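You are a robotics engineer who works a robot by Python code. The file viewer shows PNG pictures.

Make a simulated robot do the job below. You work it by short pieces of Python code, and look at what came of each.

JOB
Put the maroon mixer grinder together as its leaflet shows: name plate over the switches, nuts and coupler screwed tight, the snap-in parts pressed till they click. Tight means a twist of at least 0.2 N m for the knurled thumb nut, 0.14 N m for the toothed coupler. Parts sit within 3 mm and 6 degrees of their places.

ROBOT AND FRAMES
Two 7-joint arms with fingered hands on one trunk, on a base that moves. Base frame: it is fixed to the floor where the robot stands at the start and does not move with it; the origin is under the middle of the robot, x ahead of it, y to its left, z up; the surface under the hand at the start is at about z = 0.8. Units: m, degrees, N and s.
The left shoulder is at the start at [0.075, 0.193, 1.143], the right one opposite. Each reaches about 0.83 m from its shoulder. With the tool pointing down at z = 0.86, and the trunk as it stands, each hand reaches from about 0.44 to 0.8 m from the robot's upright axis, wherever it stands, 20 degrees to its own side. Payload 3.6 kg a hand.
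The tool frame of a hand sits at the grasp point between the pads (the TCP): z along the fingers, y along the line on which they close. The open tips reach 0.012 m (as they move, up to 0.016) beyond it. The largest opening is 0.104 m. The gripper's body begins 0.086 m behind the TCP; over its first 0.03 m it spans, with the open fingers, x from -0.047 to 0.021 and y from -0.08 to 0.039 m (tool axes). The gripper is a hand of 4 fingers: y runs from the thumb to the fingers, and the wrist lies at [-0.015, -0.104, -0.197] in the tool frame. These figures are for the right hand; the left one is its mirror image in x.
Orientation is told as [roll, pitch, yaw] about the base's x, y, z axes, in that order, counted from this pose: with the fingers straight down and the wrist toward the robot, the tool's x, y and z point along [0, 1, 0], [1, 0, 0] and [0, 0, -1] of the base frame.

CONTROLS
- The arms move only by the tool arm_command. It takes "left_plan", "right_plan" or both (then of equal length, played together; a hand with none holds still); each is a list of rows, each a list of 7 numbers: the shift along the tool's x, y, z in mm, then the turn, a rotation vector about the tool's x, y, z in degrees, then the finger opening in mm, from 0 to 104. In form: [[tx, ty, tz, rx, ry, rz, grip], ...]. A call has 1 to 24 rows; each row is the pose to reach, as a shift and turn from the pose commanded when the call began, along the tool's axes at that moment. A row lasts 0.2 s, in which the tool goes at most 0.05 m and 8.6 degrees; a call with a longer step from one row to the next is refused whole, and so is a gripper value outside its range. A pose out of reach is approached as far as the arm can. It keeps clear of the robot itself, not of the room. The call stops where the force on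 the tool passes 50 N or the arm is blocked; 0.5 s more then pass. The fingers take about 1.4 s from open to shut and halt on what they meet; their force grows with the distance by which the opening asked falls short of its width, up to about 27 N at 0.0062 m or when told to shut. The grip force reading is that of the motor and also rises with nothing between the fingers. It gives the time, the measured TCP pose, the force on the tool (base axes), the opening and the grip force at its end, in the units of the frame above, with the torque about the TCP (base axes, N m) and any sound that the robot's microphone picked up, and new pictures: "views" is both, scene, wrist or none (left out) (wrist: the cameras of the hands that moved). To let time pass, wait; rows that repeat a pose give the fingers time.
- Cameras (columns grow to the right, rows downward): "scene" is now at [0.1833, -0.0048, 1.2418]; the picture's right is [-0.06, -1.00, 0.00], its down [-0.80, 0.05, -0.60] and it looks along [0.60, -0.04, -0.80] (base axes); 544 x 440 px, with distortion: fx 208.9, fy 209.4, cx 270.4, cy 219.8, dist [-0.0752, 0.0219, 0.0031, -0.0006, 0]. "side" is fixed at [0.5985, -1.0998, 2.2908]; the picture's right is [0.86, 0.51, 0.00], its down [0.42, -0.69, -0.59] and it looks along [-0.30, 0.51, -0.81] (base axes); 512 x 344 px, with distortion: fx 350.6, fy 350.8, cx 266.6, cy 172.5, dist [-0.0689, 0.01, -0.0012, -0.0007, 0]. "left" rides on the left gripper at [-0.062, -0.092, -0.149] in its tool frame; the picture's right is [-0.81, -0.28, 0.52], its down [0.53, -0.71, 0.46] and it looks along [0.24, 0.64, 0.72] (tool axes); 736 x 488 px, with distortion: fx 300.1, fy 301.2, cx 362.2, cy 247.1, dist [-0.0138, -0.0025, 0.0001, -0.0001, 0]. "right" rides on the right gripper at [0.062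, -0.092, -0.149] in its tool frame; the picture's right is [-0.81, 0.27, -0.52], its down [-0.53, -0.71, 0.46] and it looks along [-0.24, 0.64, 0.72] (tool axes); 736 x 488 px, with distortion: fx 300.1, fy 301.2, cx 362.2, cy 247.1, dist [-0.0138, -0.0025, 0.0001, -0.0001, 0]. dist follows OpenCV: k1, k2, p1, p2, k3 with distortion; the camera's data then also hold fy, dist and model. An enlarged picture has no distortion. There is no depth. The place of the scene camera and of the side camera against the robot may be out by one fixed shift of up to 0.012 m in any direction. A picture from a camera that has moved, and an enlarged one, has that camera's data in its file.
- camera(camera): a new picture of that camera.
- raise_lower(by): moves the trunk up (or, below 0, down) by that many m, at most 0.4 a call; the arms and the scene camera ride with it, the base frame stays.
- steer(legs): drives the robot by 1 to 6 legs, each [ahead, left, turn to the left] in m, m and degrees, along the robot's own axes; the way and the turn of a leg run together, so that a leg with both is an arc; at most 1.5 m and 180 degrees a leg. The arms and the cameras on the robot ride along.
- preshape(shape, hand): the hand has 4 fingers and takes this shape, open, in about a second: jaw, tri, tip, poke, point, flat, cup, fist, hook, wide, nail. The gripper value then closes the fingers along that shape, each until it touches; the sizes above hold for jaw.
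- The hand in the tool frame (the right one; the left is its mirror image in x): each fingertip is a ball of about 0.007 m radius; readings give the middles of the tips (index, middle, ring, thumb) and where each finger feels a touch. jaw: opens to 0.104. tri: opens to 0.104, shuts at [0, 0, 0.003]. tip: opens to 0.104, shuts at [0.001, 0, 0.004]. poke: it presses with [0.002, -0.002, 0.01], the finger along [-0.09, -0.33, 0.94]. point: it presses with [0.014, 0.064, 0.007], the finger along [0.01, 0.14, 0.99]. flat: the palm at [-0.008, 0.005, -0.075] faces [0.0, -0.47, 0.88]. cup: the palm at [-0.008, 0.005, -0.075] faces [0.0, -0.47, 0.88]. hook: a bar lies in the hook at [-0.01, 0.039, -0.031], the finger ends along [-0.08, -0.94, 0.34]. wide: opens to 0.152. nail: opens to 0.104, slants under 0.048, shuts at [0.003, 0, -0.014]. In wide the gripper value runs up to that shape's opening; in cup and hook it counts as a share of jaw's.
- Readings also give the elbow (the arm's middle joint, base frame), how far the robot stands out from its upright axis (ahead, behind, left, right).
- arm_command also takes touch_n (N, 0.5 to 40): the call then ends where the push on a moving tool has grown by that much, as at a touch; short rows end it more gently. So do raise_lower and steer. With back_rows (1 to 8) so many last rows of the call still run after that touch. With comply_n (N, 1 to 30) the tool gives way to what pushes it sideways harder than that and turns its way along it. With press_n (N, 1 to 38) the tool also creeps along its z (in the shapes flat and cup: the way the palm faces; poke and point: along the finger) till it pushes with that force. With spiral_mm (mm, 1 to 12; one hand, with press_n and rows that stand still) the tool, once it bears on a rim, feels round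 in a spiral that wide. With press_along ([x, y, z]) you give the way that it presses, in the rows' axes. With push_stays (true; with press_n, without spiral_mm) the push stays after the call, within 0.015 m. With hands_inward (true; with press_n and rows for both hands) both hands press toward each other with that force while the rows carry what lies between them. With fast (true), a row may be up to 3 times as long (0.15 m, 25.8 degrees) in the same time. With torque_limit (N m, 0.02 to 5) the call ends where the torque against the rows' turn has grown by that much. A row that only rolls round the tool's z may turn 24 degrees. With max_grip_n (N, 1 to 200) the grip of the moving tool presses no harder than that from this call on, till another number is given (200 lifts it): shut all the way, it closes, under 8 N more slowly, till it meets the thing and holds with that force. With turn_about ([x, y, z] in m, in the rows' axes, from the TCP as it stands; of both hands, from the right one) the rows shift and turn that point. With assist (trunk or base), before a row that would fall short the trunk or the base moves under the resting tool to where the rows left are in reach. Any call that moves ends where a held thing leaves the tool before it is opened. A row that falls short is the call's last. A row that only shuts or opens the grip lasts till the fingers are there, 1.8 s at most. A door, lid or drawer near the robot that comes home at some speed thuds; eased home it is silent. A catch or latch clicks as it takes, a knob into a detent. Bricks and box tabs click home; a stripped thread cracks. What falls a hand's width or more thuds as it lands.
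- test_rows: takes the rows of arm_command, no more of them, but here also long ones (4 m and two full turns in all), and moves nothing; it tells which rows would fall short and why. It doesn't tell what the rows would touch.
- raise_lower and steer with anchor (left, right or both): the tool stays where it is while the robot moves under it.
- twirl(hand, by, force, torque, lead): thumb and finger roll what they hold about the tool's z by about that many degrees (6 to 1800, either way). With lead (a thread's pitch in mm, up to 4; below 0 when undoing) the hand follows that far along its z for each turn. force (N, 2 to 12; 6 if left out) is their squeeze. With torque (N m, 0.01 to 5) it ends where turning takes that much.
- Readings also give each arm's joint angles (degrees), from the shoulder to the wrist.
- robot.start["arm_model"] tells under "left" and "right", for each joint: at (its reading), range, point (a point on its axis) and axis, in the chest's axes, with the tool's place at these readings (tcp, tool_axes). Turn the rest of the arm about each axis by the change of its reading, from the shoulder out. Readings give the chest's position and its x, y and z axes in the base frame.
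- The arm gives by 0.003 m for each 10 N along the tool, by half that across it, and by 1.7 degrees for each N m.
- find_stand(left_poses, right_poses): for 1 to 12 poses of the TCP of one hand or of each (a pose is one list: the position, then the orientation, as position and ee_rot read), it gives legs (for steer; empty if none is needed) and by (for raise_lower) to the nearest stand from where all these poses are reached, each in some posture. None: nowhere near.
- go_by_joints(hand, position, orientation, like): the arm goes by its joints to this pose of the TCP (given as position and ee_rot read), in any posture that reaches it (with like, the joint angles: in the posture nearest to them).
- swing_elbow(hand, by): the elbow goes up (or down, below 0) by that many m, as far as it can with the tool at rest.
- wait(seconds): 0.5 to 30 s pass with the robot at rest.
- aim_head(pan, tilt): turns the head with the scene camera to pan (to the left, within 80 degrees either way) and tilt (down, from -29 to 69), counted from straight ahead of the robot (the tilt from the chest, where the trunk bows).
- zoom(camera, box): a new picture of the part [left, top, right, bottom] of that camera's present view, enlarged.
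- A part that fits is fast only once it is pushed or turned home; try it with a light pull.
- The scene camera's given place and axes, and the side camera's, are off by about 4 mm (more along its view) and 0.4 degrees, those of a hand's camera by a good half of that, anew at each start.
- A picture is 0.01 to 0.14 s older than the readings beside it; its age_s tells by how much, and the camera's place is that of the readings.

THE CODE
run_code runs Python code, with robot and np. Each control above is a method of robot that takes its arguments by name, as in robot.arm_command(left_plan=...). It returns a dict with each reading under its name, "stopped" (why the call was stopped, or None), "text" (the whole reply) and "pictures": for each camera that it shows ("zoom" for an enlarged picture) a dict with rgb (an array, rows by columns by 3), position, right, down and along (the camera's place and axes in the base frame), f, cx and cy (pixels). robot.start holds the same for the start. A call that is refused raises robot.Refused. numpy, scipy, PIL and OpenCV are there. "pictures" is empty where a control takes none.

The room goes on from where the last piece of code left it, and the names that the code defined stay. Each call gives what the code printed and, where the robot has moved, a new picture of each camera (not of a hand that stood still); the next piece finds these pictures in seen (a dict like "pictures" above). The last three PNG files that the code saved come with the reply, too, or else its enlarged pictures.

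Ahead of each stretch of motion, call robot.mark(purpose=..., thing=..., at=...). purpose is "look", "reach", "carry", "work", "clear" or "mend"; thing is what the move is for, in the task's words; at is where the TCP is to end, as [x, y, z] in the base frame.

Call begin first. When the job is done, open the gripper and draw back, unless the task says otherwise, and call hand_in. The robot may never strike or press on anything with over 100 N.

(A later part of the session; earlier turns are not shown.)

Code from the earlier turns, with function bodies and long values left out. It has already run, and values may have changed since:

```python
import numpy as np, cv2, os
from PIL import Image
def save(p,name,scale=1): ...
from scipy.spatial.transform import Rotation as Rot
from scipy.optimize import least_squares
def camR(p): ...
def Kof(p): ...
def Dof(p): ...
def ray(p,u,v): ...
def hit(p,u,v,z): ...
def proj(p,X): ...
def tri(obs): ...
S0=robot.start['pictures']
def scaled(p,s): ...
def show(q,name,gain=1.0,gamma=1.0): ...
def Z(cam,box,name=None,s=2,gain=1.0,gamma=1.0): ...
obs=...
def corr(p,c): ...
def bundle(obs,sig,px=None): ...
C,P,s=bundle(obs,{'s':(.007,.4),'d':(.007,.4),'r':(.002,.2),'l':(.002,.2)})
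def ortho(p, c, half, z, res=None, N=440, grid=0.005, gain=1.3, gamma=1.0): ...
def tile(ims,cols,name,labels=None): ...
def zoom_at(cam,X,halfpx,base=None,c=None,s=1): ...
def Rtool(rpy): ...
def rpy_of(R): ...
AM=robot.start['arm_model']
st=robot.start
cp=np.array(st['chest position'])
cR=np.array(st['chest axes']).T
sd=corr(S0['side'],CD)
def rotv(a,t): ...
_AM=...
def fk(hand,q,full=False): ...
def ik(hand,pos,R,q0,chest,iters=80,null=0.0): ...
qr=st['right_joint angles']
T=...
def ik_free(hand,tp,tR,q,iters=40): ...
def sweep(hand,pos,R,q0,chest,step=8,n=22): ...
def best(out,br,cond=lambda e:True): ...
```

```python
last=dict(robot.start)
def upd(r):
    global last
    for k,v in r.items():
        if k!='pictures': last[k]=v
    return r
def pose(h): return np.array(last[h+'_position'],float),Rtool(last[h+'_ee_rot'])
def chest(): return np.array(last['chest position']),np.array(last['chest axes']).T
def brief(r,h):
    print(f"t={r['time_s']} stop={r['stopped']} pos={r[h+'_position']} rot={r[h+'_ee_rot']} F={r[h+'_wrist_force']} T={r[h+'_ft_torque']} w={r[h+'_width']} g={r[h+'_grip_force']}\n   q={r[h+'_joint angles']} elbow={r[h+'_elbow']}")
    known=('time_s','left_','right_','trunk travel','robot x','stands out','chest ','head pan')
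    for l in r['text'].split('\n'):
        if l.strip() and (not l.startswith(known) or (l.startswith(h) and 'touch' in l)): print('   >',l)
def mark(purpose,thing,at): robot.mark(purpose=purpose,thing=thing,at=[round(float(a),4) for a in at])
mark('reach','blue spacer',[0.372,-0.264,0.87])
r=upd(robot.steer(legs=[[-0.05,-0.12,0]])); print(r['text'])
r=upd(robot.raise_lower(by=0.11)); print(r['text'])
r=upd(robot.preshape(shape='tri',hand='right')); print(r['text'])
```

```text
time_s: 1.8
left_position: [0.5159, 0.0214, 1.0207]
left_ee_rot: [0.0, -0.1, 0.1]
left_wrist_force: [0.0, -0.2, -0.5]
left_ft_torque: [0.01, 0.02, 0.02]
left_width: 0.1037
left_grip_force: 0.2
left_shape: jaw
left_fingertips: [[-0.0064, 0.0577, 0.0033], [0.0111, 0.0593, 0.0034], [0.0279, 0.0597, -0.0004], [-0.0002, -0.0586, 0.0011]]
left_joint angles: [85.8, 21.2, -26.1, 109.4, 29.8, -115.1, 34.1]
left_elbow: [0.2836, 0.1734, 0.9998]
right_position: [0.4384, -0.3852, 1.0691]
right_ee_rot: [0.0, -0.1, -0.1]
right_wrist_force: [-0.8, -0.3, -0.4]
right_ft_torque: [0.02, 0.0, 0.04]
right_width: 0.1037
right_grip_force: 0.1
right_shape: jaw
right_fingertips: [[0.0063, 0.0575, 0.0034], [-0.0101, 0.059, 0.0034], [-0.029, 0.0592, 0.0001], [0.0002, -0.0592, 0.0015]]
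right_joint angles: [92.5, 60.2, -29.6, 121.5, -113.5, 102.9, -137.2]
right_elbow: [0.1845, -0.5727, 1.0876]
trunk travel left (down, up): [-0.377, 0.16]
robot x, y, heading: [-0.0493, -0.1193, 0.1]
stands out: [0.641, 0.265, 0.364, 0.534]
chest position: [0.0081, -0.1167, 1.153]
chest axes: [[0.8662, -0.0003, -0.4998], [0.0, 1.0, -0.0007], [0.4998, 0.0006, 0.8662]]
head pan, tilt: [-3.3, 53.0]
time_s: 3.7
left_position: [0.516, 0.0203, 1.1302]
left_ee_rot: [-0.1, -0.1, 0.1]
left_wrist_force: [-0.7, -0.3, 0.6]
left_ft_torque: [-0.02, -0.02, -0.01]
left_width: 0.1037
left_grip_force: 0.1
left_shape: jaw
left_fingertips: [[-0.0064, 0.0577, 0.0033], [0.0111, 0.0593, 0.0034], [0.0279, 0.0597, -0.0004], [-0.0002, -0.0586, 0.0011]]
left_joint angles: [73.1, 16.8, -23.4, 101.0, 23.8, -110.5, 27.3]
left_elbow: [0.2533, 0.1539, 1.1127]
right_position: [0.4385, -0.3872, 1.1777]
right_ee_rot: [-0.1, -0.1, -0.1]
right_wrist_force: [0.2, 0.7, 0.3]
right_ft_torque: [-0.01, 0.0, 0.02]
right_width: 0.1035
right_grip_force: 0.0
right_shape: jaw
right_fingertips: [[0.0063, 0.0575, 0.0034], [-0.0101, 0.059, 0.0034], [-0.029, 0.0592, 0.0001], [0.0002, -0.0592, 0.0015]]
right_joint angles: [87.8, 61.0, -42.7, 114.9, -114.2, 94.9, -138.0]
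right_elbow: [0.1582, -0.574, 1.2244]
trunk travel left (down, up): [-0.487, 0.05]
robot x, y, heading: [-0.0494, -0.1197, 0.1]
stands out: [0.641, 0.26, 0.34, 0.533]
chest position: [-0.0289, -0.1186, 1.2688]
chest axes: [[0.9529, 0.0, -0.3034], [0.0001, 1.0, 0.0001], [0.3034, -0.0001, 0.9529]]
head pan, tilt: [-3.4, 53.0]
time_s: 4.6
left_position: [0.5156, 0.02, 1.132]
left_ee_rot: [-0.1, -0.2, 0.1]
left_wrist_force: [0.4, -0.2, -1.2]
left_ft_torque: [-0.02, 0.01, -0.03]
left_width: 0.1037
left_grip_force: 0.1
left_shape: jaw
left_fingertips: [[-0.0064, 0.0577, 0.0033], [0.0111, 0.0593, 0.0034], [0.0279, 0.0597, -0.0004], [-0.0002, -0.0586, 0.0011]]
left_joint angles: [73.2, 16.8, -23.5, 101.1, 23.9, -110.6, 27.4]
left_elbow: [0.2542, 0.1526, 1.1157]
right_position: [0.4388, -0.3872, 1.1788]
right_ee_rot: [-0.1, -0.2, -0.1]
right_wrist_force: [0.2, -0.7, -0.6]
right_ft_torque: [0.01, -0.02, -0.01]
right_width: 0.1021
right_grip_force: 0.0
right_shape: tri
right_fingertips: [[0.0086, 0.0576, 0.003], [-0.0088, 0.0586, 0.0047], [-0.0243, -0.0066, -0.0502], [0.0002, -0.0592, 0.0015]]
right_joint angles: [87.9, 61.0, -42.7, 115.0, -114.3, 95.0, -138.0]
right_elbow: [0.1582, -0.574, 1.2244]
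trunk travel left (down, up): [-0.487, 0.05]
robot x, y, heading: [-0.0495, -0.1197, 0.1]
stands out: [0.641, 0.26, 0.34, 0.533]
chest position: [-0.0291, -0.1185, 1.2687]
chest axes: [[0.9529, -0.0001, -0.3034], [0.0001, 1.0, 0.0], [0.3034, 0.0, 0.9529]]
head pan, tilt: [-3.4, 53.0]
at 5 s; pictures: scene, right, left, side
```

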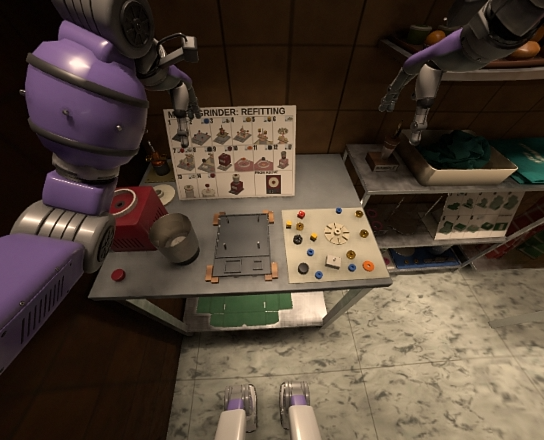

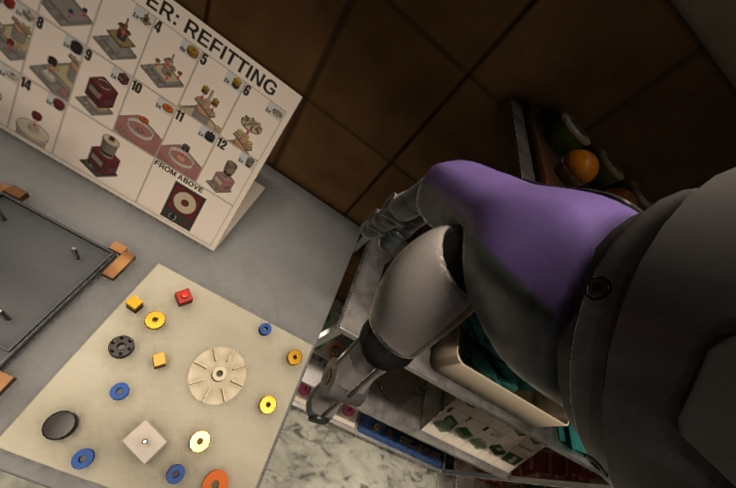

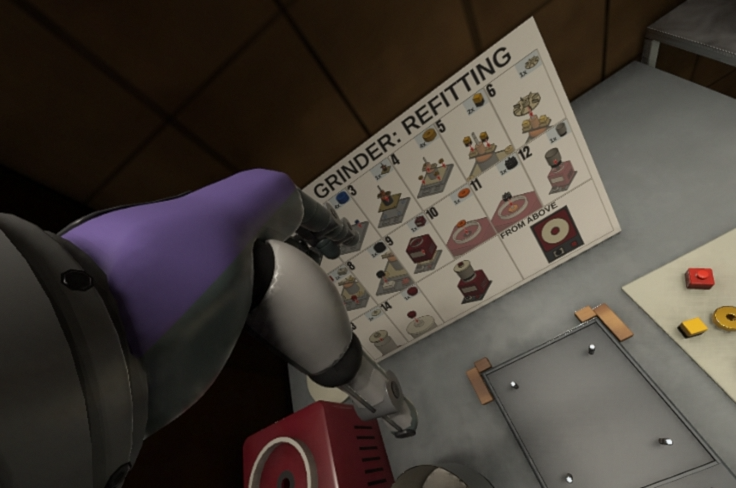

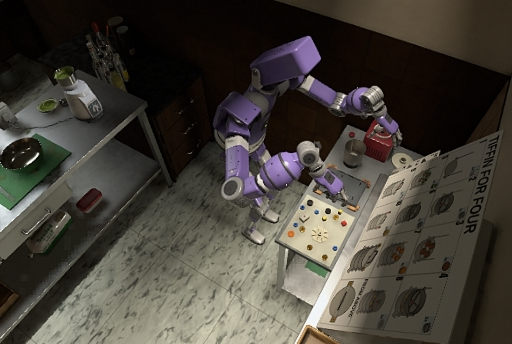

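```python
from scipy.ndimage import map_coordinates, gaussian_filter
from scipy.optimize import minimize
def corrL(p,c):
    # mount error in the camera's own axes (c[0:3] shift, c[3:6] turn), and c[6:9] a shift in base axes
    q=dict(p); Rc=camR(p).T; R=Rc@Rot.from_rotvec(c[3:6]).as_matrix()
    q['position']=np.array(p['position'])+Rc@c[:3]+(c[6:9] if len(c)>6 else 0)
    q['right'],q['down'],q['along']=R.T; return q
def toL(p,c):
    Rc=camR(p); return np.concatenate([Rc@c[:3],Rc@c[3:6],np.zeros(3)])
CAL={'scene':toL(S0['scene'],C['s']),'side':toL(S0['side'],C['d']),'right':toL(S0['right'],C['r']),'left':toL(S0['left'],C['l'])}
def cal(p): return corrL(p,CAL[p['cam']])
def grab(cam):
    p=dict(robot.camera(camera=cam)['pictures'][cam]); p['cam']=cam; return p
def zat(base,X,zoomf=6,s=1):
    cam=base['cam']; u,v=proj(cal(base),X)[0]; H,W=base['rgb'].shape[:2]
    if not(0<u<W and 0<v<H): return None
    hw=W/2/zoomf; hh=H/2/zoomf
    u=min(max(u,hw),W-hw); v=min(max(v,hh),H-hh)
    q=Z(cam,[u-hw,v-hh,u+hw,v+hh],s=s); q['cam']=cam; return q
def fitc(p,c,radii,search=0.004,w=None,arc=None):
    # p is calibrated; finds the centre of level circles at height c[2]
    N=200; half=max(radii)+search+0.002; res=2*half/N
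    im=ortho(p,c,half,c[2],N=N,grid=0,gain=1.0).astype(float)**0.7
    sg=0.00025/res
    gy=gaussian_filter(im,(sg,sg,0),order=(1,0,0)); gx=gaussian_filter(im,(sg,sg,0),order=(0,1,0))
    th=np.linspace(0,2*np.pi,72,endpoint=False) if arc is None else np.radians(np.linspace(arc[0],arc[1],50))
    def score(d):
        d=np.atleast_2d(d); S=0
        for r in radii:
            ii=N/2-.5-(d[:,0:1]+r*np.cos(th))/res; jj=N/2-.5-(d[:,1:2]+r*np.sin(th))/res
            g=0
            for ch in range(3):
                g=g+(map_coordinates(gy[...,ch],[ii,jj],order=1)*np.cos(th)+map_coordinates(gx[...,ch],[ii,jj],order=1)*np.sin(th))**2
            S=S+np.mean(g**0.25,1)
        return S
    g=np.arange(-search,search+1e-9,0.00025); D=np.array([(a,b) for a in g for b in g]); d=D[np.argmax(score(D))]
    d=minimize(lambda x:-score(x/1000)[0],d*1000,method='Nelder-Mead',options=dict(xatol=.01,fatol=1e-6,initial_simplex=[d*1000,d*1000+[.2,0],d*1000+[0,.2]])).x/1000
    return np.array([c[0]+d[0],c[1]+d[1],c[2]])
def circ(im,c0,half,c,radii,col=(0,255,0)):
    N=im.shape[0]; res=2*half/N; im=im.copy()
    for r in radii:
        for t in np.linspace(0,2*np.pi,24,endpoint=False):
            cv2.circle(im,(int(round(N/2-.5-(c[1]-c0[1]+r*np.sin(t))/res)),int(round(N/2-.5-(c[0]-c0[0]+r*np.cos(t))/res))),1,col,-1)
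    return im
P['sNL']=np.array([0.3924,-0.014,0.847])
RAD={**{f'blue{i}':[.01,.0037] for i in range(1,5)},**{k:[.0122,.0037] for k in['nutL','nutN','nutMR','nutFR']},'wash':[.016,.0046],'fan':[.0097,.0043],'coup':[.014,.0043],**{k:[.0026] for k in['sFL','sFR','sNL','sNR']}}
B1={c:grab(c) for c in('scene','right','left','side')}
OBS={k:[] for k in RAD}; ims=[]; lab=[]
for c in('scene','right','left'):
    for k in RAD:
        q=zat(B1[c],P[k])
        if q is None: continue
        X=fitc(cal(q),P[k],RAD[k]); uv=proj(cal(q),X)[0]; OBS[k].append((c,q,*uv))
        ims.append(circ(ortho(cal(q),P[k],.02,P[k][2],N=180,grid=0),P[k],.02,X,RAD[k])); lab.append(c[0]+' '+k)
        print(c,k,np.round((X-P[k])*1000,1))
tile(ims,7,'a.png',lab)
```

```text
scene blue1 [-0.2 -0.   0. ]
scene blue2 [-0.4 -0.2  0. ]
scene blue3 [-0.4 -0.5  0. ]
scene blue4 [-0.2 -0.4  0. ]
scene nutL [-0.3 -0.1  0. ]
scene nutN [-0.5 -0.1  0. ]
scene nutMR [ 0.3 -0.9  0. ]
scene nutFR [ 0.1 -0.7  0. ]
scene wash [-0.2 -0.1  0. ]
scene fan [-0.7  0.1  0. ]
scene coup [ 0.  -0.3  0. ]
scene sFL [-0.3 -0.2  0. ]
scene sFR [-0.3  0.1  0. ]
scene sNL [-0.7  0.4  0. ]
scene sNR [-0.7 -0.8  0. ]
right blue1 [-0.3 -0.2  0. ]
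right blue2 [-0.2 -0.6  0. ]
right blue3 [ 0.1 -1.   0. ]
right blue4 [-0.  -0.8  0. ]
right nutL [ 0.1 -0.5  0. ]
right nutN [-0.5 -0.1  0. ]
right nutMR [-0.2 -1.   0. ]
right nutFR [-0.3 -0.6  0. ]
right wash [-0.2 -0.5  0. ]
right fan [-0.8 -0.2  0. ]
right coup [-0.4 -0.8  0. ]
right sFR [-0.4 -0.9  0. ]
left nutL [ 0.7 -1.   0. ]
left sFL [ 0.7 -1.1  0. ]
left sFR [ 1.  -0.7  0. ]
left sNL [-0.1 -0.6  0. ]
left sNR [-0.  -0.3  0. ]
at 5 s; pictures: a.png
```

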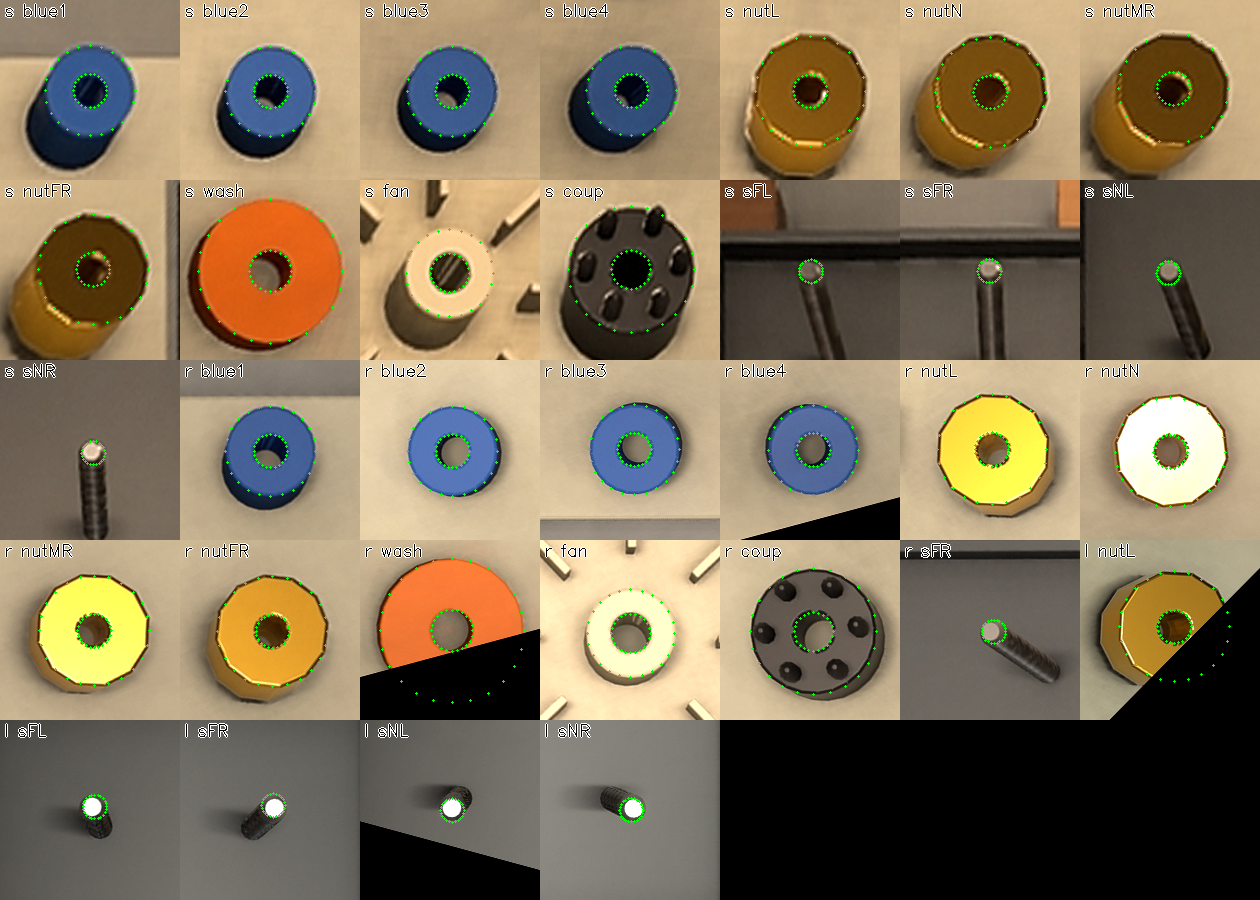

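```python
from scipy.spatial.transform import Slerp
def path(start,wps,g0,v=0.04,w=7.5,gstep=14,blend=0.03,ease=True,nmin=1):
    # start=(pos,R); wps=[(pos,R,grip),...]; corners are rounded; gives a list of (pos,R,grip)
    K=[(np.array(start[0],float),start[1],g0)]+[(np.array(p,float),R,g) for p,R,g in wps]
    L=[max(np.linalg.norm(b[0]-a[0])/v,np.degrees(Rot.from_matrix(b[1]@a[1].T).magnitude())/w,abs(b[2]-a[2])/gstep,1e-6) for a,b in zip(K,K[1:])]
    S=np.concatenate([[0],np.cumsum(L)]); sl=Slerp(S,Rot.from_matrix([k[1] for k in K]))
    PP=np.array([k[0] for k in K]); G=np.array([k[2] for k in K],float)
    def lin(s): return np.array([np.interp(s,S,PP[:,i]) for i in range(3)])
    def at(s):
        for i in range(1,len(K)-1):
            da=np.linalg.norm(PP[i]-PP[i-1]); db=np.linalg.norm(PP[i+1]-PP[i])
            ha=L[i-1]*min(.5,blend/max(da,1e-9)); hb=L[i]*min(.5,blend/max(db,1e-9))
            if S[i]-ha<s<S[i]+hb:
                t=(s-S[i]+ha)/(2*ha) if s<S[i] else .5+(s-S[i])/(2*hb)
                return (1-t)**2*lin(S[i]-ha)+2*t*(1-t)*PP[i]+t*t*lin(S[i]+hb)
        return lin(s)
    tot=S[-1]
    n=max(nmin,int(np.ceil(tot+(1.6 if ease and tot>1 else 0))))
    wt=np.ones(n)
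    if ease and n>=3:
        wt[0]=.55; wt[-1]=.35
        if n>=5: wt[-2]=.75
    ss=np.cumsum(wt)/wt.sum()*tot; ss[-1]=tot
    return [(at(s),sl(min(s,tot)).as_matrix(),float(np.interp(s,S,G))) for s in ss]
def rows_of(start,pts):
    p0,Ra=start
    return [[*np.round(Ra.T@(p-p0)*1000,2).tolist(),*np.round(np.degrees(Rot.from_matrix(Ra.T@R).as_rotvec()),3).tolist(),round(float(g),1)] for p,R,g in pts]
GRIP={'left':104.,'right':104.}
def test(h,wps,start=None,**k):
    s=pose(h); pts=path(s,wps,GRIP[h],**k)
    if len(pts)>24: pts=[pts[i] for i in np.round(np.linspace(0,len(pts)-1,24)).astype(int)]
    r=robot.test_rows(**{h+'_plan':rows_of(s,pts)}); print(len(pts),r['text'])
def move(h,wps,v=0.04,w=7.5,gstep=14,blend=0.03,ease=True,nmin=1,hold=0,quiet=False,**kw):
    s=pose(h); pts=path(s,wps,GRIP[h],v,w,gstep,blend,ease,nmin); pts+= [pts[-1]]*hold
    while pts:
        n=len(pts) if len(pts)<=24 else (len(pts)+1)//2 if len(pts)<=48 else 24
        r=upd(robot.arm_command(**{h+'_plan':rows_of(s,pts[:n])},**kw)); GRIP[h]=pts[n-1][2]
        if r['stopped']: break
        s=pts[n-1][:2]; pts=pts[n:]
    if not quiet: brief(r,h)
    return r
def Y(yaw,pitch=0,roll=0): return Rtool([roll,pitch,yaw])
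qr=last['right_joint angles']
for yaw in(20,45,70,90,110):
    o=[]
    for n,x in T+[('blue2',P['blue2']),('sFR',[.49,-.112,.85])]:
        s=sweep('right',x,Y(yaw),qr,chest())
        a,b=best(s,1),best(s,-1)
        o.append(f"{n}:{a[0]:.0f}/{b[0]:.0f}" if a else f"{n}:X")
    print(yaw,' '.join(o))
test('right',[(P['blue2']+[0,0,.05],Y(75),36),(P['blue2'],Y(75),36),(P['blue2']+[0,0,.07],Y(75),36),(P['sFL']+[0,0,.04],Y(75),36),(P['sFL']+[0,0,-.02],Y(75),36)])
im=ortho(cal(zat(B1['scene'],[0.41,-0.33,0.81],3.5)),[0.41,-0.33],0.14,0.806,N=1000,grid=0.01); show(im,'a.png')
```

```text
20 blue1:16/68 blue3:1/19 blue4:16/26 nutFR:25/68 wash:23/32 knob:-3/21 sFL:25/29 sNL:19/35 sw:11/39 top:36/40 blue2:6/31 sFR:23/45
45 blue1:49/53 blue3:22/25 blue4:34/34 nutFR:51/51 wash:41/41 knob:17/26 sFL:29/32 sNL:20/40 sw:9/39 top:37/43 blue2:24/37 sFR:28/47
70 blue1:21/21 blue3:33/33 blue4:43/43 nutFR:X wash:51/51 knob:34/34 sFL:26/29 sNL:19/40 sw:27/45 top:17/49 blue2:41/47 sFR:34/45
90 blue1:X blue3:40/40 blue4:51/51 nutFR:X wash:59/54 knob:42/42 sFL:20/20 sNL:32/37 sw:34/45 top:35/45 blue2:56/56 sFR:38/38
110 blue1:X blue3:47/47 blue4:55/51 nutFR:X wash:50/47 knob:50/50 sFL:X sNL:31/31 sw:41/41 top:39/39 blue2:54/54 sFR:20/20
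24 right hand would fall short: row 8, 9, 10, 11, 12, 13, 14, 15, 16, 17, 18, 19, 20, 21, 22, 23, 24 (row 8: joint 3, 7 at its end (1 is at the shoulder); short by 0.027 m and 6.0 degrees; another posture of the arm reaches the last pose; with assist the robot looks for a place from which the rows are in reach)
right fingertips at the last pose, as now bent (base frame): [[0.495, 0.046, 0.826], [0.512, 0.042, 0.825], [0.511, -0.026, 0.88], [0.473, -0.069, 0.827]]
at 5 s; pictures: scene, side, a.png
```

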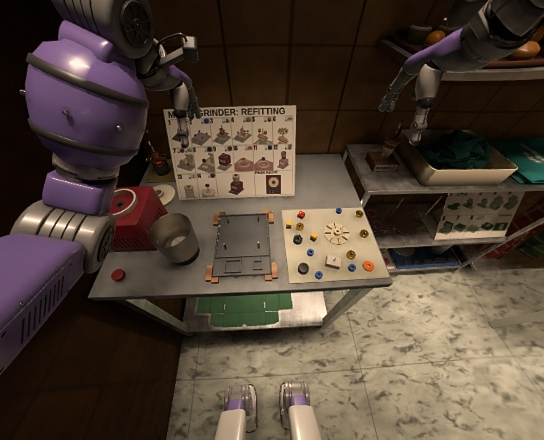

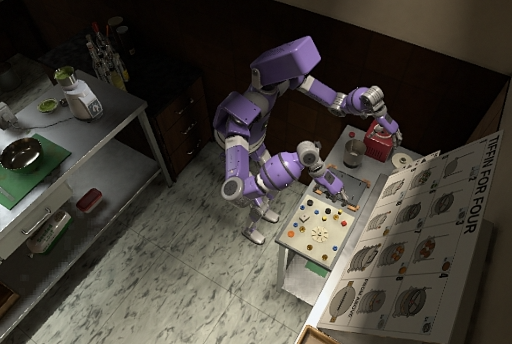

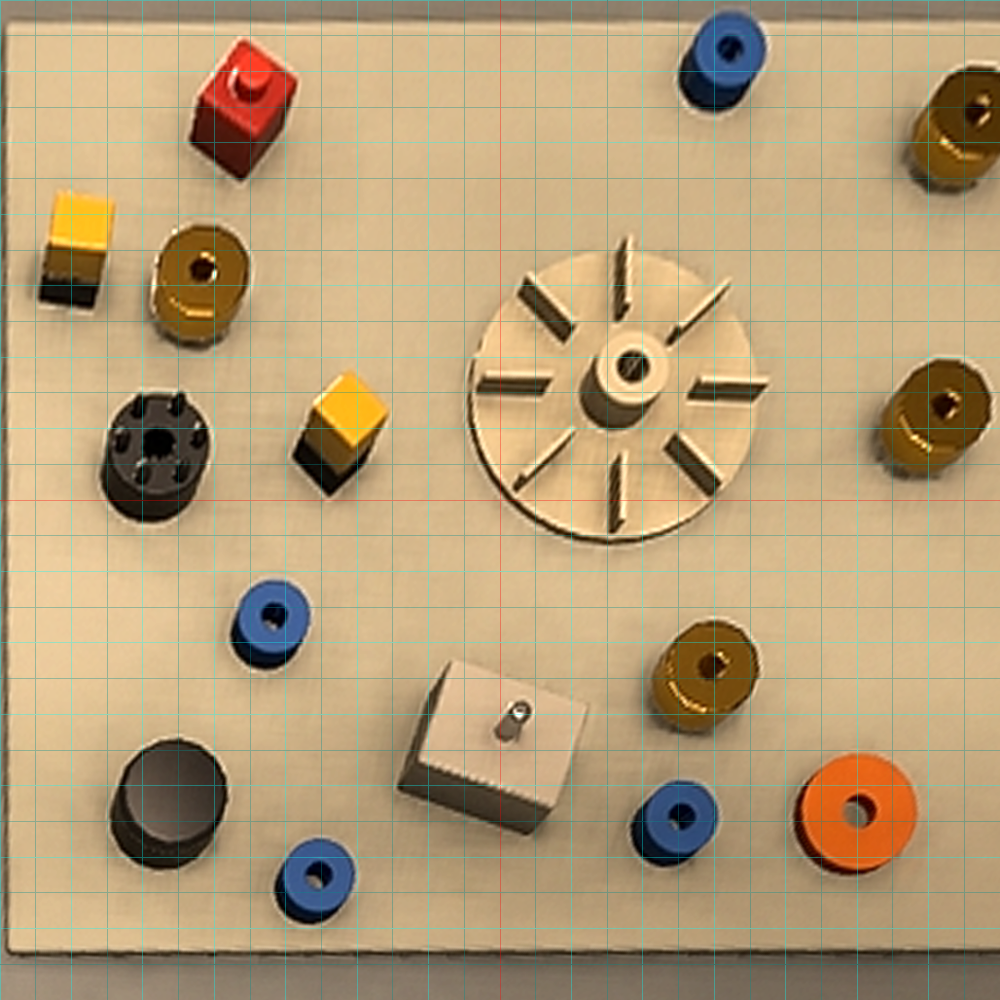

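```python
tgt=P['blue2']+[0,0,.10]
s=sweep('right',tgt,Y(75),qr,chest(),step=5,n=36)
for br in(-1,1):
    o=sorted([x for x in s if np.sign(x[1][5])==br and x[0]>15],key=lambda x:x[2][2])
    for x in o[::3]: print(br,round(x[0]),np.round(x[1]),x[2])
b=best(s,-1); qg=b[1]
cp,cR=chest()
for t in np.linspace(0,1,11):
    p,R,pts,_=fk('right',np.array(qr)*(1-t)+qg*t,True); print(round(t,1),cp+cR@p,np.round(cR@R[:,2],2),cp+cR@pts[5],cp+cR@pts[3])
```

```text
-1 17 [ 35.  22.  -7. 108.  58. -98. -49.] [ 0.1027 -0.4227  0.9924]
-1 28 [ 38.  33. -18. 108.  67. -87. -43.] [ 0.1064 -0.4744  1.0219]
-1 36 [ 43.  43. -31. 108.  74. -76. -39.] [ 0.1154 -0.5148  1.0603]
-1 36 [ 52.  51. -45. 108.  81. -65. -37.] [ 0.1273 -0.5412  1.1003]
-1 36 [ 60.  55. -56. 108.  84. -59. -36.] [ 0.1356 -0.5521  1.1253]
-1 36 [ 72.  58. -72. 108.  89. -51. -36.] [ 0.1478 -0.5613  1.1594]
-1 36 [ 84.  59. -88. 108.  94. -44. -36.] [ 0.1599 -0.5643  1.1908]
-1 36 [  97.   59. -104.  108.  100.  -37.  -37.] [ 0.1724 -0.5624  1.2213]
-1 27 [ 109.   56. -120.  108.  107.  -30.  -40.] [ 0.1859 -0.5553  1.2523]
1 17 [  35.   22.   -7.  108. -122.   98.  131.] [ 0.1027 -0.4227  0.9924]
1 28 [  38.   33.  -18.  108. -113.   87.  137.] [ 0.1064 -0.4744  1.0219]
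1 31 [  43.   43.  -31.  108. -106.   76.  141.] [ 0.1154 -0.5148  1.0603]
1 29 [ 52.  51. -45. 108. -99.  65. 143.] [ 0.1273 -0.5412  1.1003]
1 28 [ 60.  55. -56. 108. -96.  59. 144.] [ 0.1356 -0.5521  1.1253]
1 28 [ 72.  58. -72. 108. -91.  51. 144.] [ 0.1478 -0.5613  1.1594]
1 28 [ 84.  59. -88. 108. -86.  44. 144.] [ 0.1599 -0.5643  1.1908]
1 29 [  97.   59. -104.  108.  -80.   37.  143.] [ 0.1724 -0.5624  1.2213]
1 27 [ 109.   56. -120.  108.  -73.   30.  140.] [ 0.1859 -0.5553  1.2523]
0.0 [ 0.4377 -0.3868  1.1786] [ 0. -0. -1.] [ 0.3328 -0.4012  1.3757] [ 0.1558 -0.5744  1.2259]
0.1 [ 0.421  -0.2787  1.1799] [-0.13  0.47 -0.88] [ 0.3437 -0.3975  1.353 ] [ 0.1596 -0.5693  1.2104]
0.2 [ 0.3964 -0.1995  1.2272] [-0.29  0.82 -0.49] [ 0.3529 -0.3939  1.3292] [ 0.1617 -0.564   1.1941]
0.3 [ 0.3928 -0.169   1.3002] [-0.33  0.94  0.08] [ 0.3605 -0.3903  1.3044] [ 0.1622 -0.5585  1.1774]
0.4 [ 0.4264 -0.1878  1.3613] [-0.14  0.78  0.61] [ 0.3663 -0.3869  1.2788] [ 0.1609 -0.5529  1.1602]
0.5 [ 0.4898 -0.2384  1.3735] [0.25 0.43 0.87] [ 0.3702 -0.3836  1.2524] [ 0.1579 -0.547   1.1429]
0.6 [ 0.5557 -0.293   1.3188] [0.68 0.05 0.73] [ 0.3721 -0.3804  1.2255] [ 0.153  -0.5409  1.1256]
0.7 [ 0.5896 -0.3262  1.2083] [ 0.94 -0.21  0.26] [ 0.3721 -0.3773  1.1981] [ 0.1463 -0.5346  1.1085]
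0.8 [ 0.5676 -0.326   1.0775] [ 0.9  -0.27 -0.35] [ 0.3699 -0.3743  1.1705] [ 0.1378 -0.5282  1.0918]
0.9 [ 0.4879 -0.2985  0.9701] [ 0.54 -0.16 -0.83] [ 0.3657 -0.3715  1.1427] [ 0.1275 -0.5216  1.0756]
1.0 [ 0.3718 -0.2639  0.9176] [ 0.  0. -1.] [ 0.3592 -0.3687  1.1149] [ 0.1154 -0.5148  1.0603]
at 5 s; pictures: none, as the robot has not moved
```

```python
mark('reach','blue spacer',tgt)
try:
    r=upd(robot.go_by_joints(hand='right',position=[float(a) for a in tgt],orientation=[0,0,75],like=[52,51,-45,108,81,-65,-37])); brief(r,'right')
except robot.Refused as e: print('refused',e)
```

```text
t=9.1 stop=None pos=[0.3713, -0.2644, 0.917] rot=[-0.1, -0.1, 75.0] F=[-0.2, 0.4, 0.2] T=[0.04, 0.01, -0.02] w=0.1021 g=0.1
   q=[52.5, 51.7, -45.5, 108.2, 80.8, -65.0, -36.9] elbow=[0.1259, -0.5411, 1.0994]
at 9 s; pictures: scene, right, side
```

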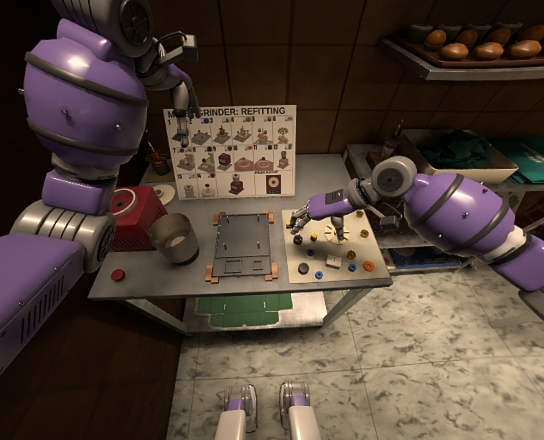

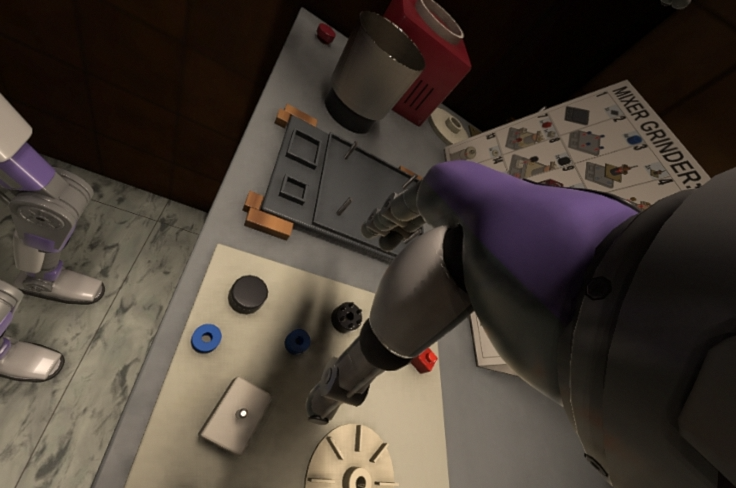

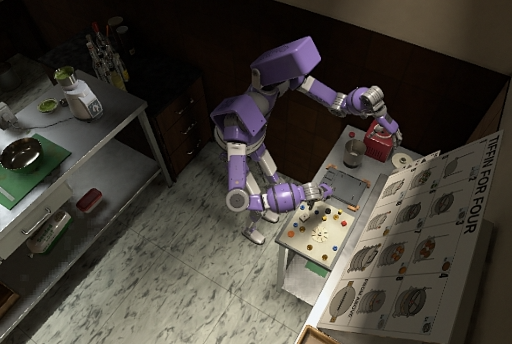

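```python
def add_obs(cam,keys,name='a.png',base=None,add=True):
    b=base or grab(cam); ims=[]; lab=[]; out={}
    for k in keys:
        q=zat(b,P[k])
        if q is None: continue
        X=fitc(cal(q),P[k],RAD[k]); uv=proj(cal(q),X)[0]; out[k]=X
        if add: OBS.setdefault(k,[]).append((cam,q,*uv))
        ims.append(circ(ortho(cal(q),P[k],.02,P[k][2],N=220,grid=0,gain=1.6),P[k],.02,X,RAD[k])); lab.append(cam[0]+' '+k)
        print(cam,k,np.round((X-P[k])*1000,1))
    if name: tile(ims,min(5,len(ims)),name,lab)
    return out
add_obs('right',['blue2','blue3','coup','fan','sNL','sNR'])
# first-stand views
camn={'s':'scene','d':'side','r':'right','l':'left'}
for k in OBS:
    for c,p,u,v in obs.get(k,[]):
        q=dict(p); q['cam']=camn[c]; q['hand']=True; OBS[k].append((camn[c],q,u,v))
def bundle2(OBS,same=(('blue1','blue2','blue3','blue4'),('nutL','nutN','nutMR','nutFR'),('sFL','sFR','sNL','sNR'))):
    cams=['scene','side','right','left']; names=[k for k in OBS if len(OBS[k])>1]
    sig={'scene':(.005,.4,.005),'side':(.005,.4,.005),'right':(.002,.22,1e-5),'left':(.002,.22,1e-5)}
    shots={}
    for k in names:
        for c,p,u,v in OBS[k]: shots.setdefault((c,tuple(np.round(p['position'],4))),len(shots))
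    n0=9*len(cams); n1=n0+6*len(shots)
    x0=np.concatenate([CAL[c] for c in cams]+[np.zeros(6*len(shots))]+[P[k] for k in names])
    pre=[]
    for j,k in enumerate(names):
        for c,p,u,v in OBS[k]:
            n=cv2.undistortPoints(np.array([[[u,v]]],float),Kof(p),Dof(p))[0,0]
            pre.append((j,cams.index(c),shots[(c,tuple(np.round(p['position'],4)))],camR(p).T,np.array(p['position']),np.append(n,1)/np.linalg.norm(np.append(n,1)),(0.0006 if c=='side' else 0.0004) if p.get('hand') else 0.00015))
    def f(x):
        r=[]
        for i,c in enumerate(cams): r+=[x[9*i:9*i+3]/sig[c][0],x[9*i+3:9*i+6]/np.radians(sig[c][1]),x[9*i+6:9*i+9]/sig[c][2]]
        sh=x[n0:n1].reshape(-1,6); r+=[sh[:,:3].ravel()/.0003,sh[:,3:].ravel()/np.radians(.05)]
        X=x[n1:].reshape(-1,3)
        for j,i,s,Rc,o,d,sg in pre:
            c=x[9*i:9*i+9]; Yc=Rc.T@(X[j]-o-c[6:9]-sh[s,:3])-c[:3]; w=c[3:6]+sh[s,3:]
            dd=d+np.cross(w,d); r.append(np.cross(Yc,dd)/sg)
        for g in same:
            zz=np.array([X[names.index(k),2] for k in g if k in names])
            if len(zz)>1: r.append((zz-zz.mean())/.0002)
        return np.concatenate(r)
    s=least_squares(f,x0,loss='soft_l1',x_scale=0.01)
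    for i,c in enumerate(cams):
        CAL[c]=s.x[9*i:9*i+9]; print(c,np.round(CAL[c][:3]*1000,2),np.round(np.degrees(CAL[c][3:6]),2),np.round(CAL[c][6:]*1000,2))
    for j,k in enumerate(names):
        X=s.x[n1+3*j:][:3]; print(k,X,np.round((X-P[k])*1000,1)); P[k]=X
    print('rms',np.sqrt(np.mean(s.fun**2)))
bundle2(OBS)
```

```text
right blue2 [-2.  -2.3  0. ]
right blue3 [-1.4 -2.7  0. ]
right coup [-1.8 -2.3  0. ]
right fan [-2.  -1.6  0. ]
right sNL [-3.6 -5.6  0. ]
right sNR [-3.2 -4.4  0. ]
scene [3.97 1.53 0.74] [ 0.16 -0.15 -0.64] [-0.92 -3.88 -1.53]
side [-1.24  0.86 -1.21] [-0.22 -0.11 -0.06] [-0.32 -1.93  0.45]
right [ 1.14  2.6  -1.37] [0.12 0.02 0.1 ] [-0.  0.  0.]
left [ 0.58 -2.33  1.39] [-0.01 -0.04 -0.01] [ 0. -0. -0.]
blue1 [ 0.5281 -0.3913  0.8168] [ 1.5 -2.3 -1.1]
blue2 [ 0.3725 -0.2662  0.8167] [ 0.8 -2.3 -1. ]
blue3 [ 0.3015 -0.2785  0.8167] [ 0.9 -2.7 -1.2]
blue4 [ 0.3176 -0.3781  0.8166] [ 0.9 -2.6 -0.6]
nutL [ 0.4644 -0.2458  0.8211] [ 1.2 -2.1 -0.8]
nutN [ 0.3563 -0.3845  0.8212] [ 0.5 -2.1 -0.2]
nutMR [ 0.4277 -0.4481  0.8213] [ 1.1 -2.9 -0.2]
nutFR [ 0.5075 -0.4568  0.8213] [ 1.3 -2.8 -0.6]
wash [ 0.3213 -0.4298  0.8116] [ 0.9 -2.4 -0.6]
fan [ 0.4377 -0.3625  0.8217] [ 0.6 -2.1 -0.6]
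coup [ 0.4176 -0.2337  0.8202] [ 0.9 -2.3 -0.5]
sFL [ 0.4913 -0.0159  0.8459] [ 1.  -1.9 -1.6]
sFR [ 0.4917 -0.1135  0.8455] [ 1.1 -1.8 -0.8]
sNL [ 0.3925 -0.0156  0.8459] [ 0.1 -1.6 -1.1]
sNR [ 0.3929 -0.1135  0.846 ] [ 0.4 -1.9 -1.6]
rms 0.5622514063137093
at 9 s; pictures: a.png
```

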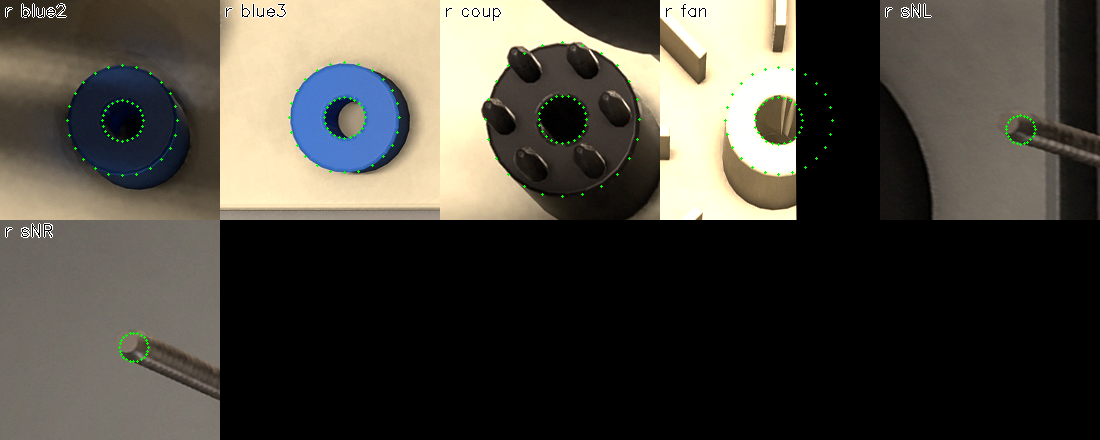

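```python
mark('reach','blue spacer',[*P['blue2'][:2],0.818])
GRIP['right']=104.
r=move('right',[([*P['blue2'][:2],0.836],Y(75),34)],v=0.025)
print(r['right_fingertips'])
br=grab('right'); bs=grab('scene')
q=zat(br,P['blue2'],3); show(scaled(q,1.3),'a.png',1.5,0.8)
q=zat(bs,P['blue2'],6); show(scaled(q,1.6),'b.png',1.3,0.8)
```

```text
t=10.9 stop=None pos=[0.3744, -0.2663, 0.8346] rot=[0.0, -0.1, 75.1] F=[0.5, 0.1, 0.1] T=[-0.01, 0.0, -0.01] w=0.0361 g=0.0
   q=[46.9, 47.0, -48.3, 97.5, 78.1, -57.9, -46.5] elbow=[0.1196, -0.5217, 1.0711]
   > right joints allow a turn about the tool's z of: [180.0, -150.0]
[[0.0087, 0.0228, 0.0047], [-0.009, 0.0238, 0.0044], [-0.0233, -0.0075, -0.0553], [-0.0002, -0.0257, 0.0027]]
at 11 s; pictures: scene, right, side, a.png, b.png
```

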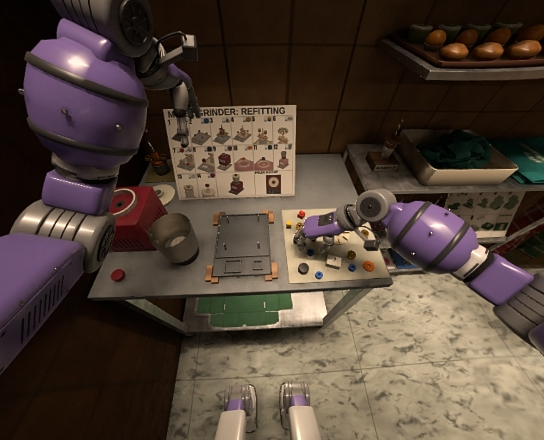

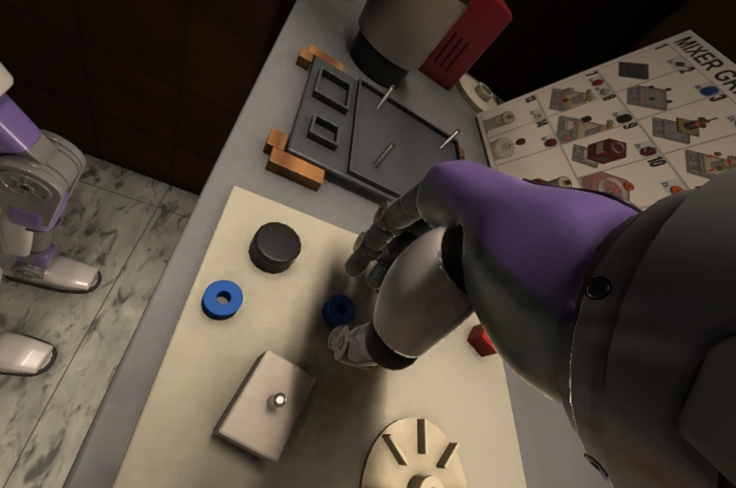

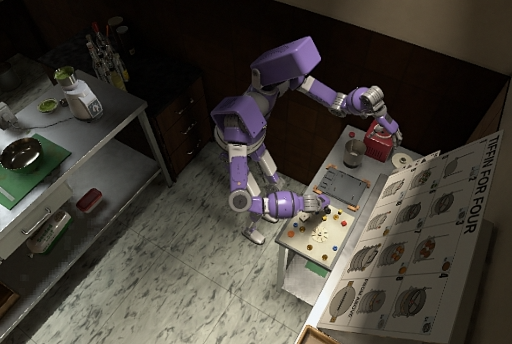

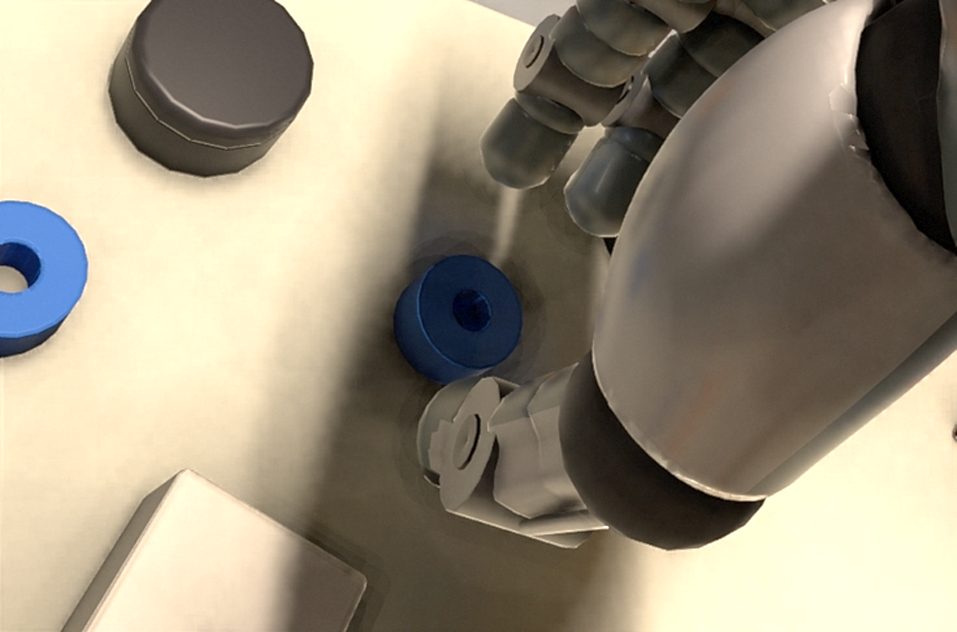

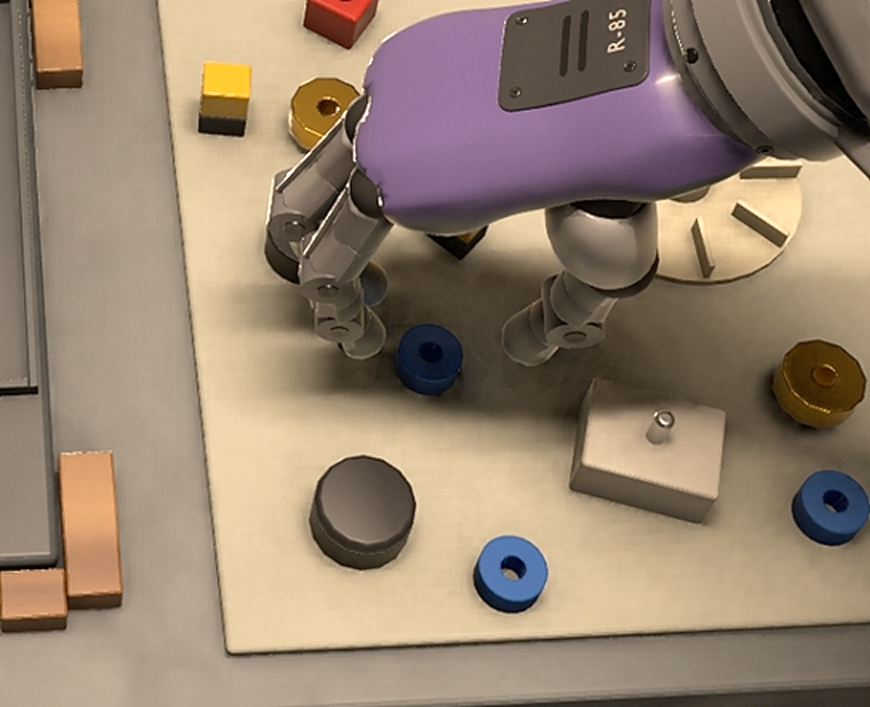

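```python
qa=scaled(zat(br,P['blue2'],3),1.3); qb=scaled(zat(bs,P['blue2'],6),1.6)
add_obs('right',['blue2','blue3','fan','sNL','sNR','sFL'],base=br)
bundle2(OBS)
p,R=pose('right')
for n,a,b in[('thumb knuckle cap',(467,440),(570,334)),('index cap',(533,50),(335,327)),('index tip',(516,155),(365,340))]:
    X,res=tri([(cal(qa),*a),(cal(qb),*b)]); print(n,R.T@(X-p),res)
for n,a,b in[('sw corner',(366,575),(596,379)),('sw corner2',(189,469),(577,459))]:
    print(n,tri([(cal(qa),*a),(cal(qb),*b)]))
tips=[p+R@np.array(t) for t in last['right_fingertips']]
print(proj(cal(qa),tips),proj(cal(qb),tips))
```

```text
right blue2 [-1.4  0.2  0. ]
right blue3 [-1.4  0.2  0. ]
right sNL [-2.  -3.5  0. ]
right sNR [-2.5 -2.7  0. ]
right sFL [-3.8 -2.6  0. ]
scene [3.82 1.72 0.51] [ 0.13 -0.16 -0.64] [-1.21 -3.7  -1.44]
side [-1.53  0.85 -2.2 ] [-0.22 -0.11 -0.04] [-0.29 -2.66  1.16]
right [ 1.19  3.3  -1.59] [0.17 0.01 0.15] [-0.  0.  0.]
left [ 0.17 -1.39  1.9 ] [ 0.02  0.01 -0.06] [ 0. -0. -0.]
blue1 [ 0.528  -0.3916  0.8158] [-0.1 -0.3 -1. ]
blue2 [ 0.3723 -0.2662  0.8158] [-0.3 -0.  -0.9]
blue3 [ 0.3011 -0.2785  0.8158] [-0.5 -0.  -1. ]
blue4 [ 0.3172 -0.3783  0.8157] [-0.4 -0.2 -1. ]
nutL [ 0.4643 -0.2457  0.8201] [-0.1  0.  -1. ]
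nutN [ 0.356  -0.3847  0.8202] [-0.3 -0.2 -1. ]
nutMR [ 0.4275 -0.4485  0.8203] [-0.2 -0.3 -1. ]
nutFR [ 0.5074 -0.4571  0.8203] [-0.1 -0.4 -1. ]
wash [ 0.3209 -0.43    0.8107] [-0.4 -0.3 -1. ]
fan [ 0.4375 -0.3627  0.8207] [-0.2 -0.2 -1.1]
coup [ 0.4174 -0.2337  0.8191] [-0.2  0.  -1.1]
sFL [ 0.4911 -0.0154  0.8451] [-0.2  0.5 -0.8]
sFR [ 0.4917 -0.1132  0.8444] [-0.   0.3 -1.1]
sNL [ 0.3924 -0.0151  0.8448] [-0.   0.5 -1. ]
sNR [ 0.3928 -0.1133  0.8448] [-0.1  0.2 -1.2]
rms 0.635467797954208
thumb knuckle cap [ 0.0088 -0.0364 -0.0164] [0.7 0.7]
index cap [ 0.018   0.0312 -0.0104] [0.8 0.8]
index tip [0.0106 0.0212 0.0043] [0.5 0.5]
sw corner (array([ 0.3547, -0.3122,  0.8262]), array([0.1, 0.1]))
sw corner2 (array([ 0.3295, -0.302 ,  0.8233]), array([0.8, 0.8]))
[[523.7774 154.2275]
 [607.894  200.5213]
 [901.7368 273.8902]
 [485.3209 430.535 ]] [[360.1549 332.8845]
 [363.7475 282.7524]
 [504.662  156.093 ]
 [522.8182 334.5218]]
at 11 s; pictures: a.png
```

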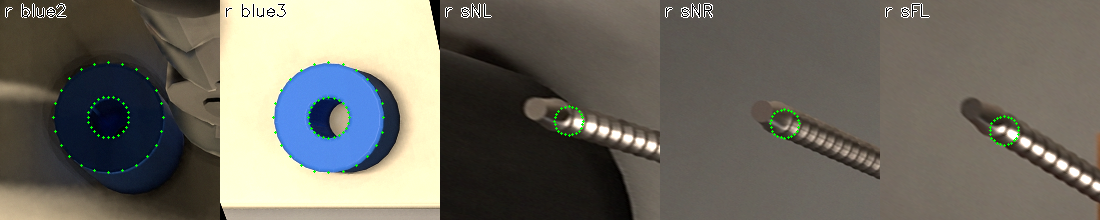

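```python
for k in('sNL','sNR','sFL'): OBS[k].pop()
def ball(im,p,X,r,col=(0,255,0)):
    c=proj(p,X)[0]; d=np.array(X)-p['position']; d/=np.linalg.norm(d); a=np.cross(d,[0,0,1.]); a/=np.linalg.norm(a); b=np.cross(d,a)
    for u,v in proj(p,[X+r*(np.cos(t)*a+np.sin(t)*b) for t in np.linspace(0,6.28,36)]): cv2.circle(im,(int(round(u)),int(round(v))),1,col,-1)
    cv2.drawMarker(im,(int(round(c[0])),int(round(c[1]))),col,cv2.MARKER_CROSS,8,1)
def bright(q,gain=1.3,gamma=0.8): return np.clip(255*((q['rgb'].astype(float)*gain/255)**gamma),0,255).astype(np.uint8)
q1=scaled(zat(br,(tips[0]+tips[1])/2,6),1.4); q2=scaled(zat(bs,(tips[0]+tips[3])/2,12),2); q3=scaled(zat(br,tips[3],6),1.4)
for q,n in((q1,'a.png'),(q2,'b.png'),(q3,'c.png')):
    im=bright(q)
    for t in(tips[0],tips[1],tips[3]): ball(im,cal(q),t,.007)
    Image.fromarray(im).save(n); print(proj(cal(q),tips))
```

```text
[[ 424.1115  290.1411]
 [ 605.2249  389.8173]
 [1237.9042  547.7896]
 [ 341.31    885.0649]]
[[342.6191 443.3431]
 [351.6642 317.1248]
 [706.4468  -1.7675]
 [752.159  447.4654]]
[[ 599.4975 -257.1368]
 [ 781.1792 -157.1479]
 [1415.8436    1.32  ]
 [ 516.4362  339.6536]]
at 11 s; pictures: a.png, b.png, c.png
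```

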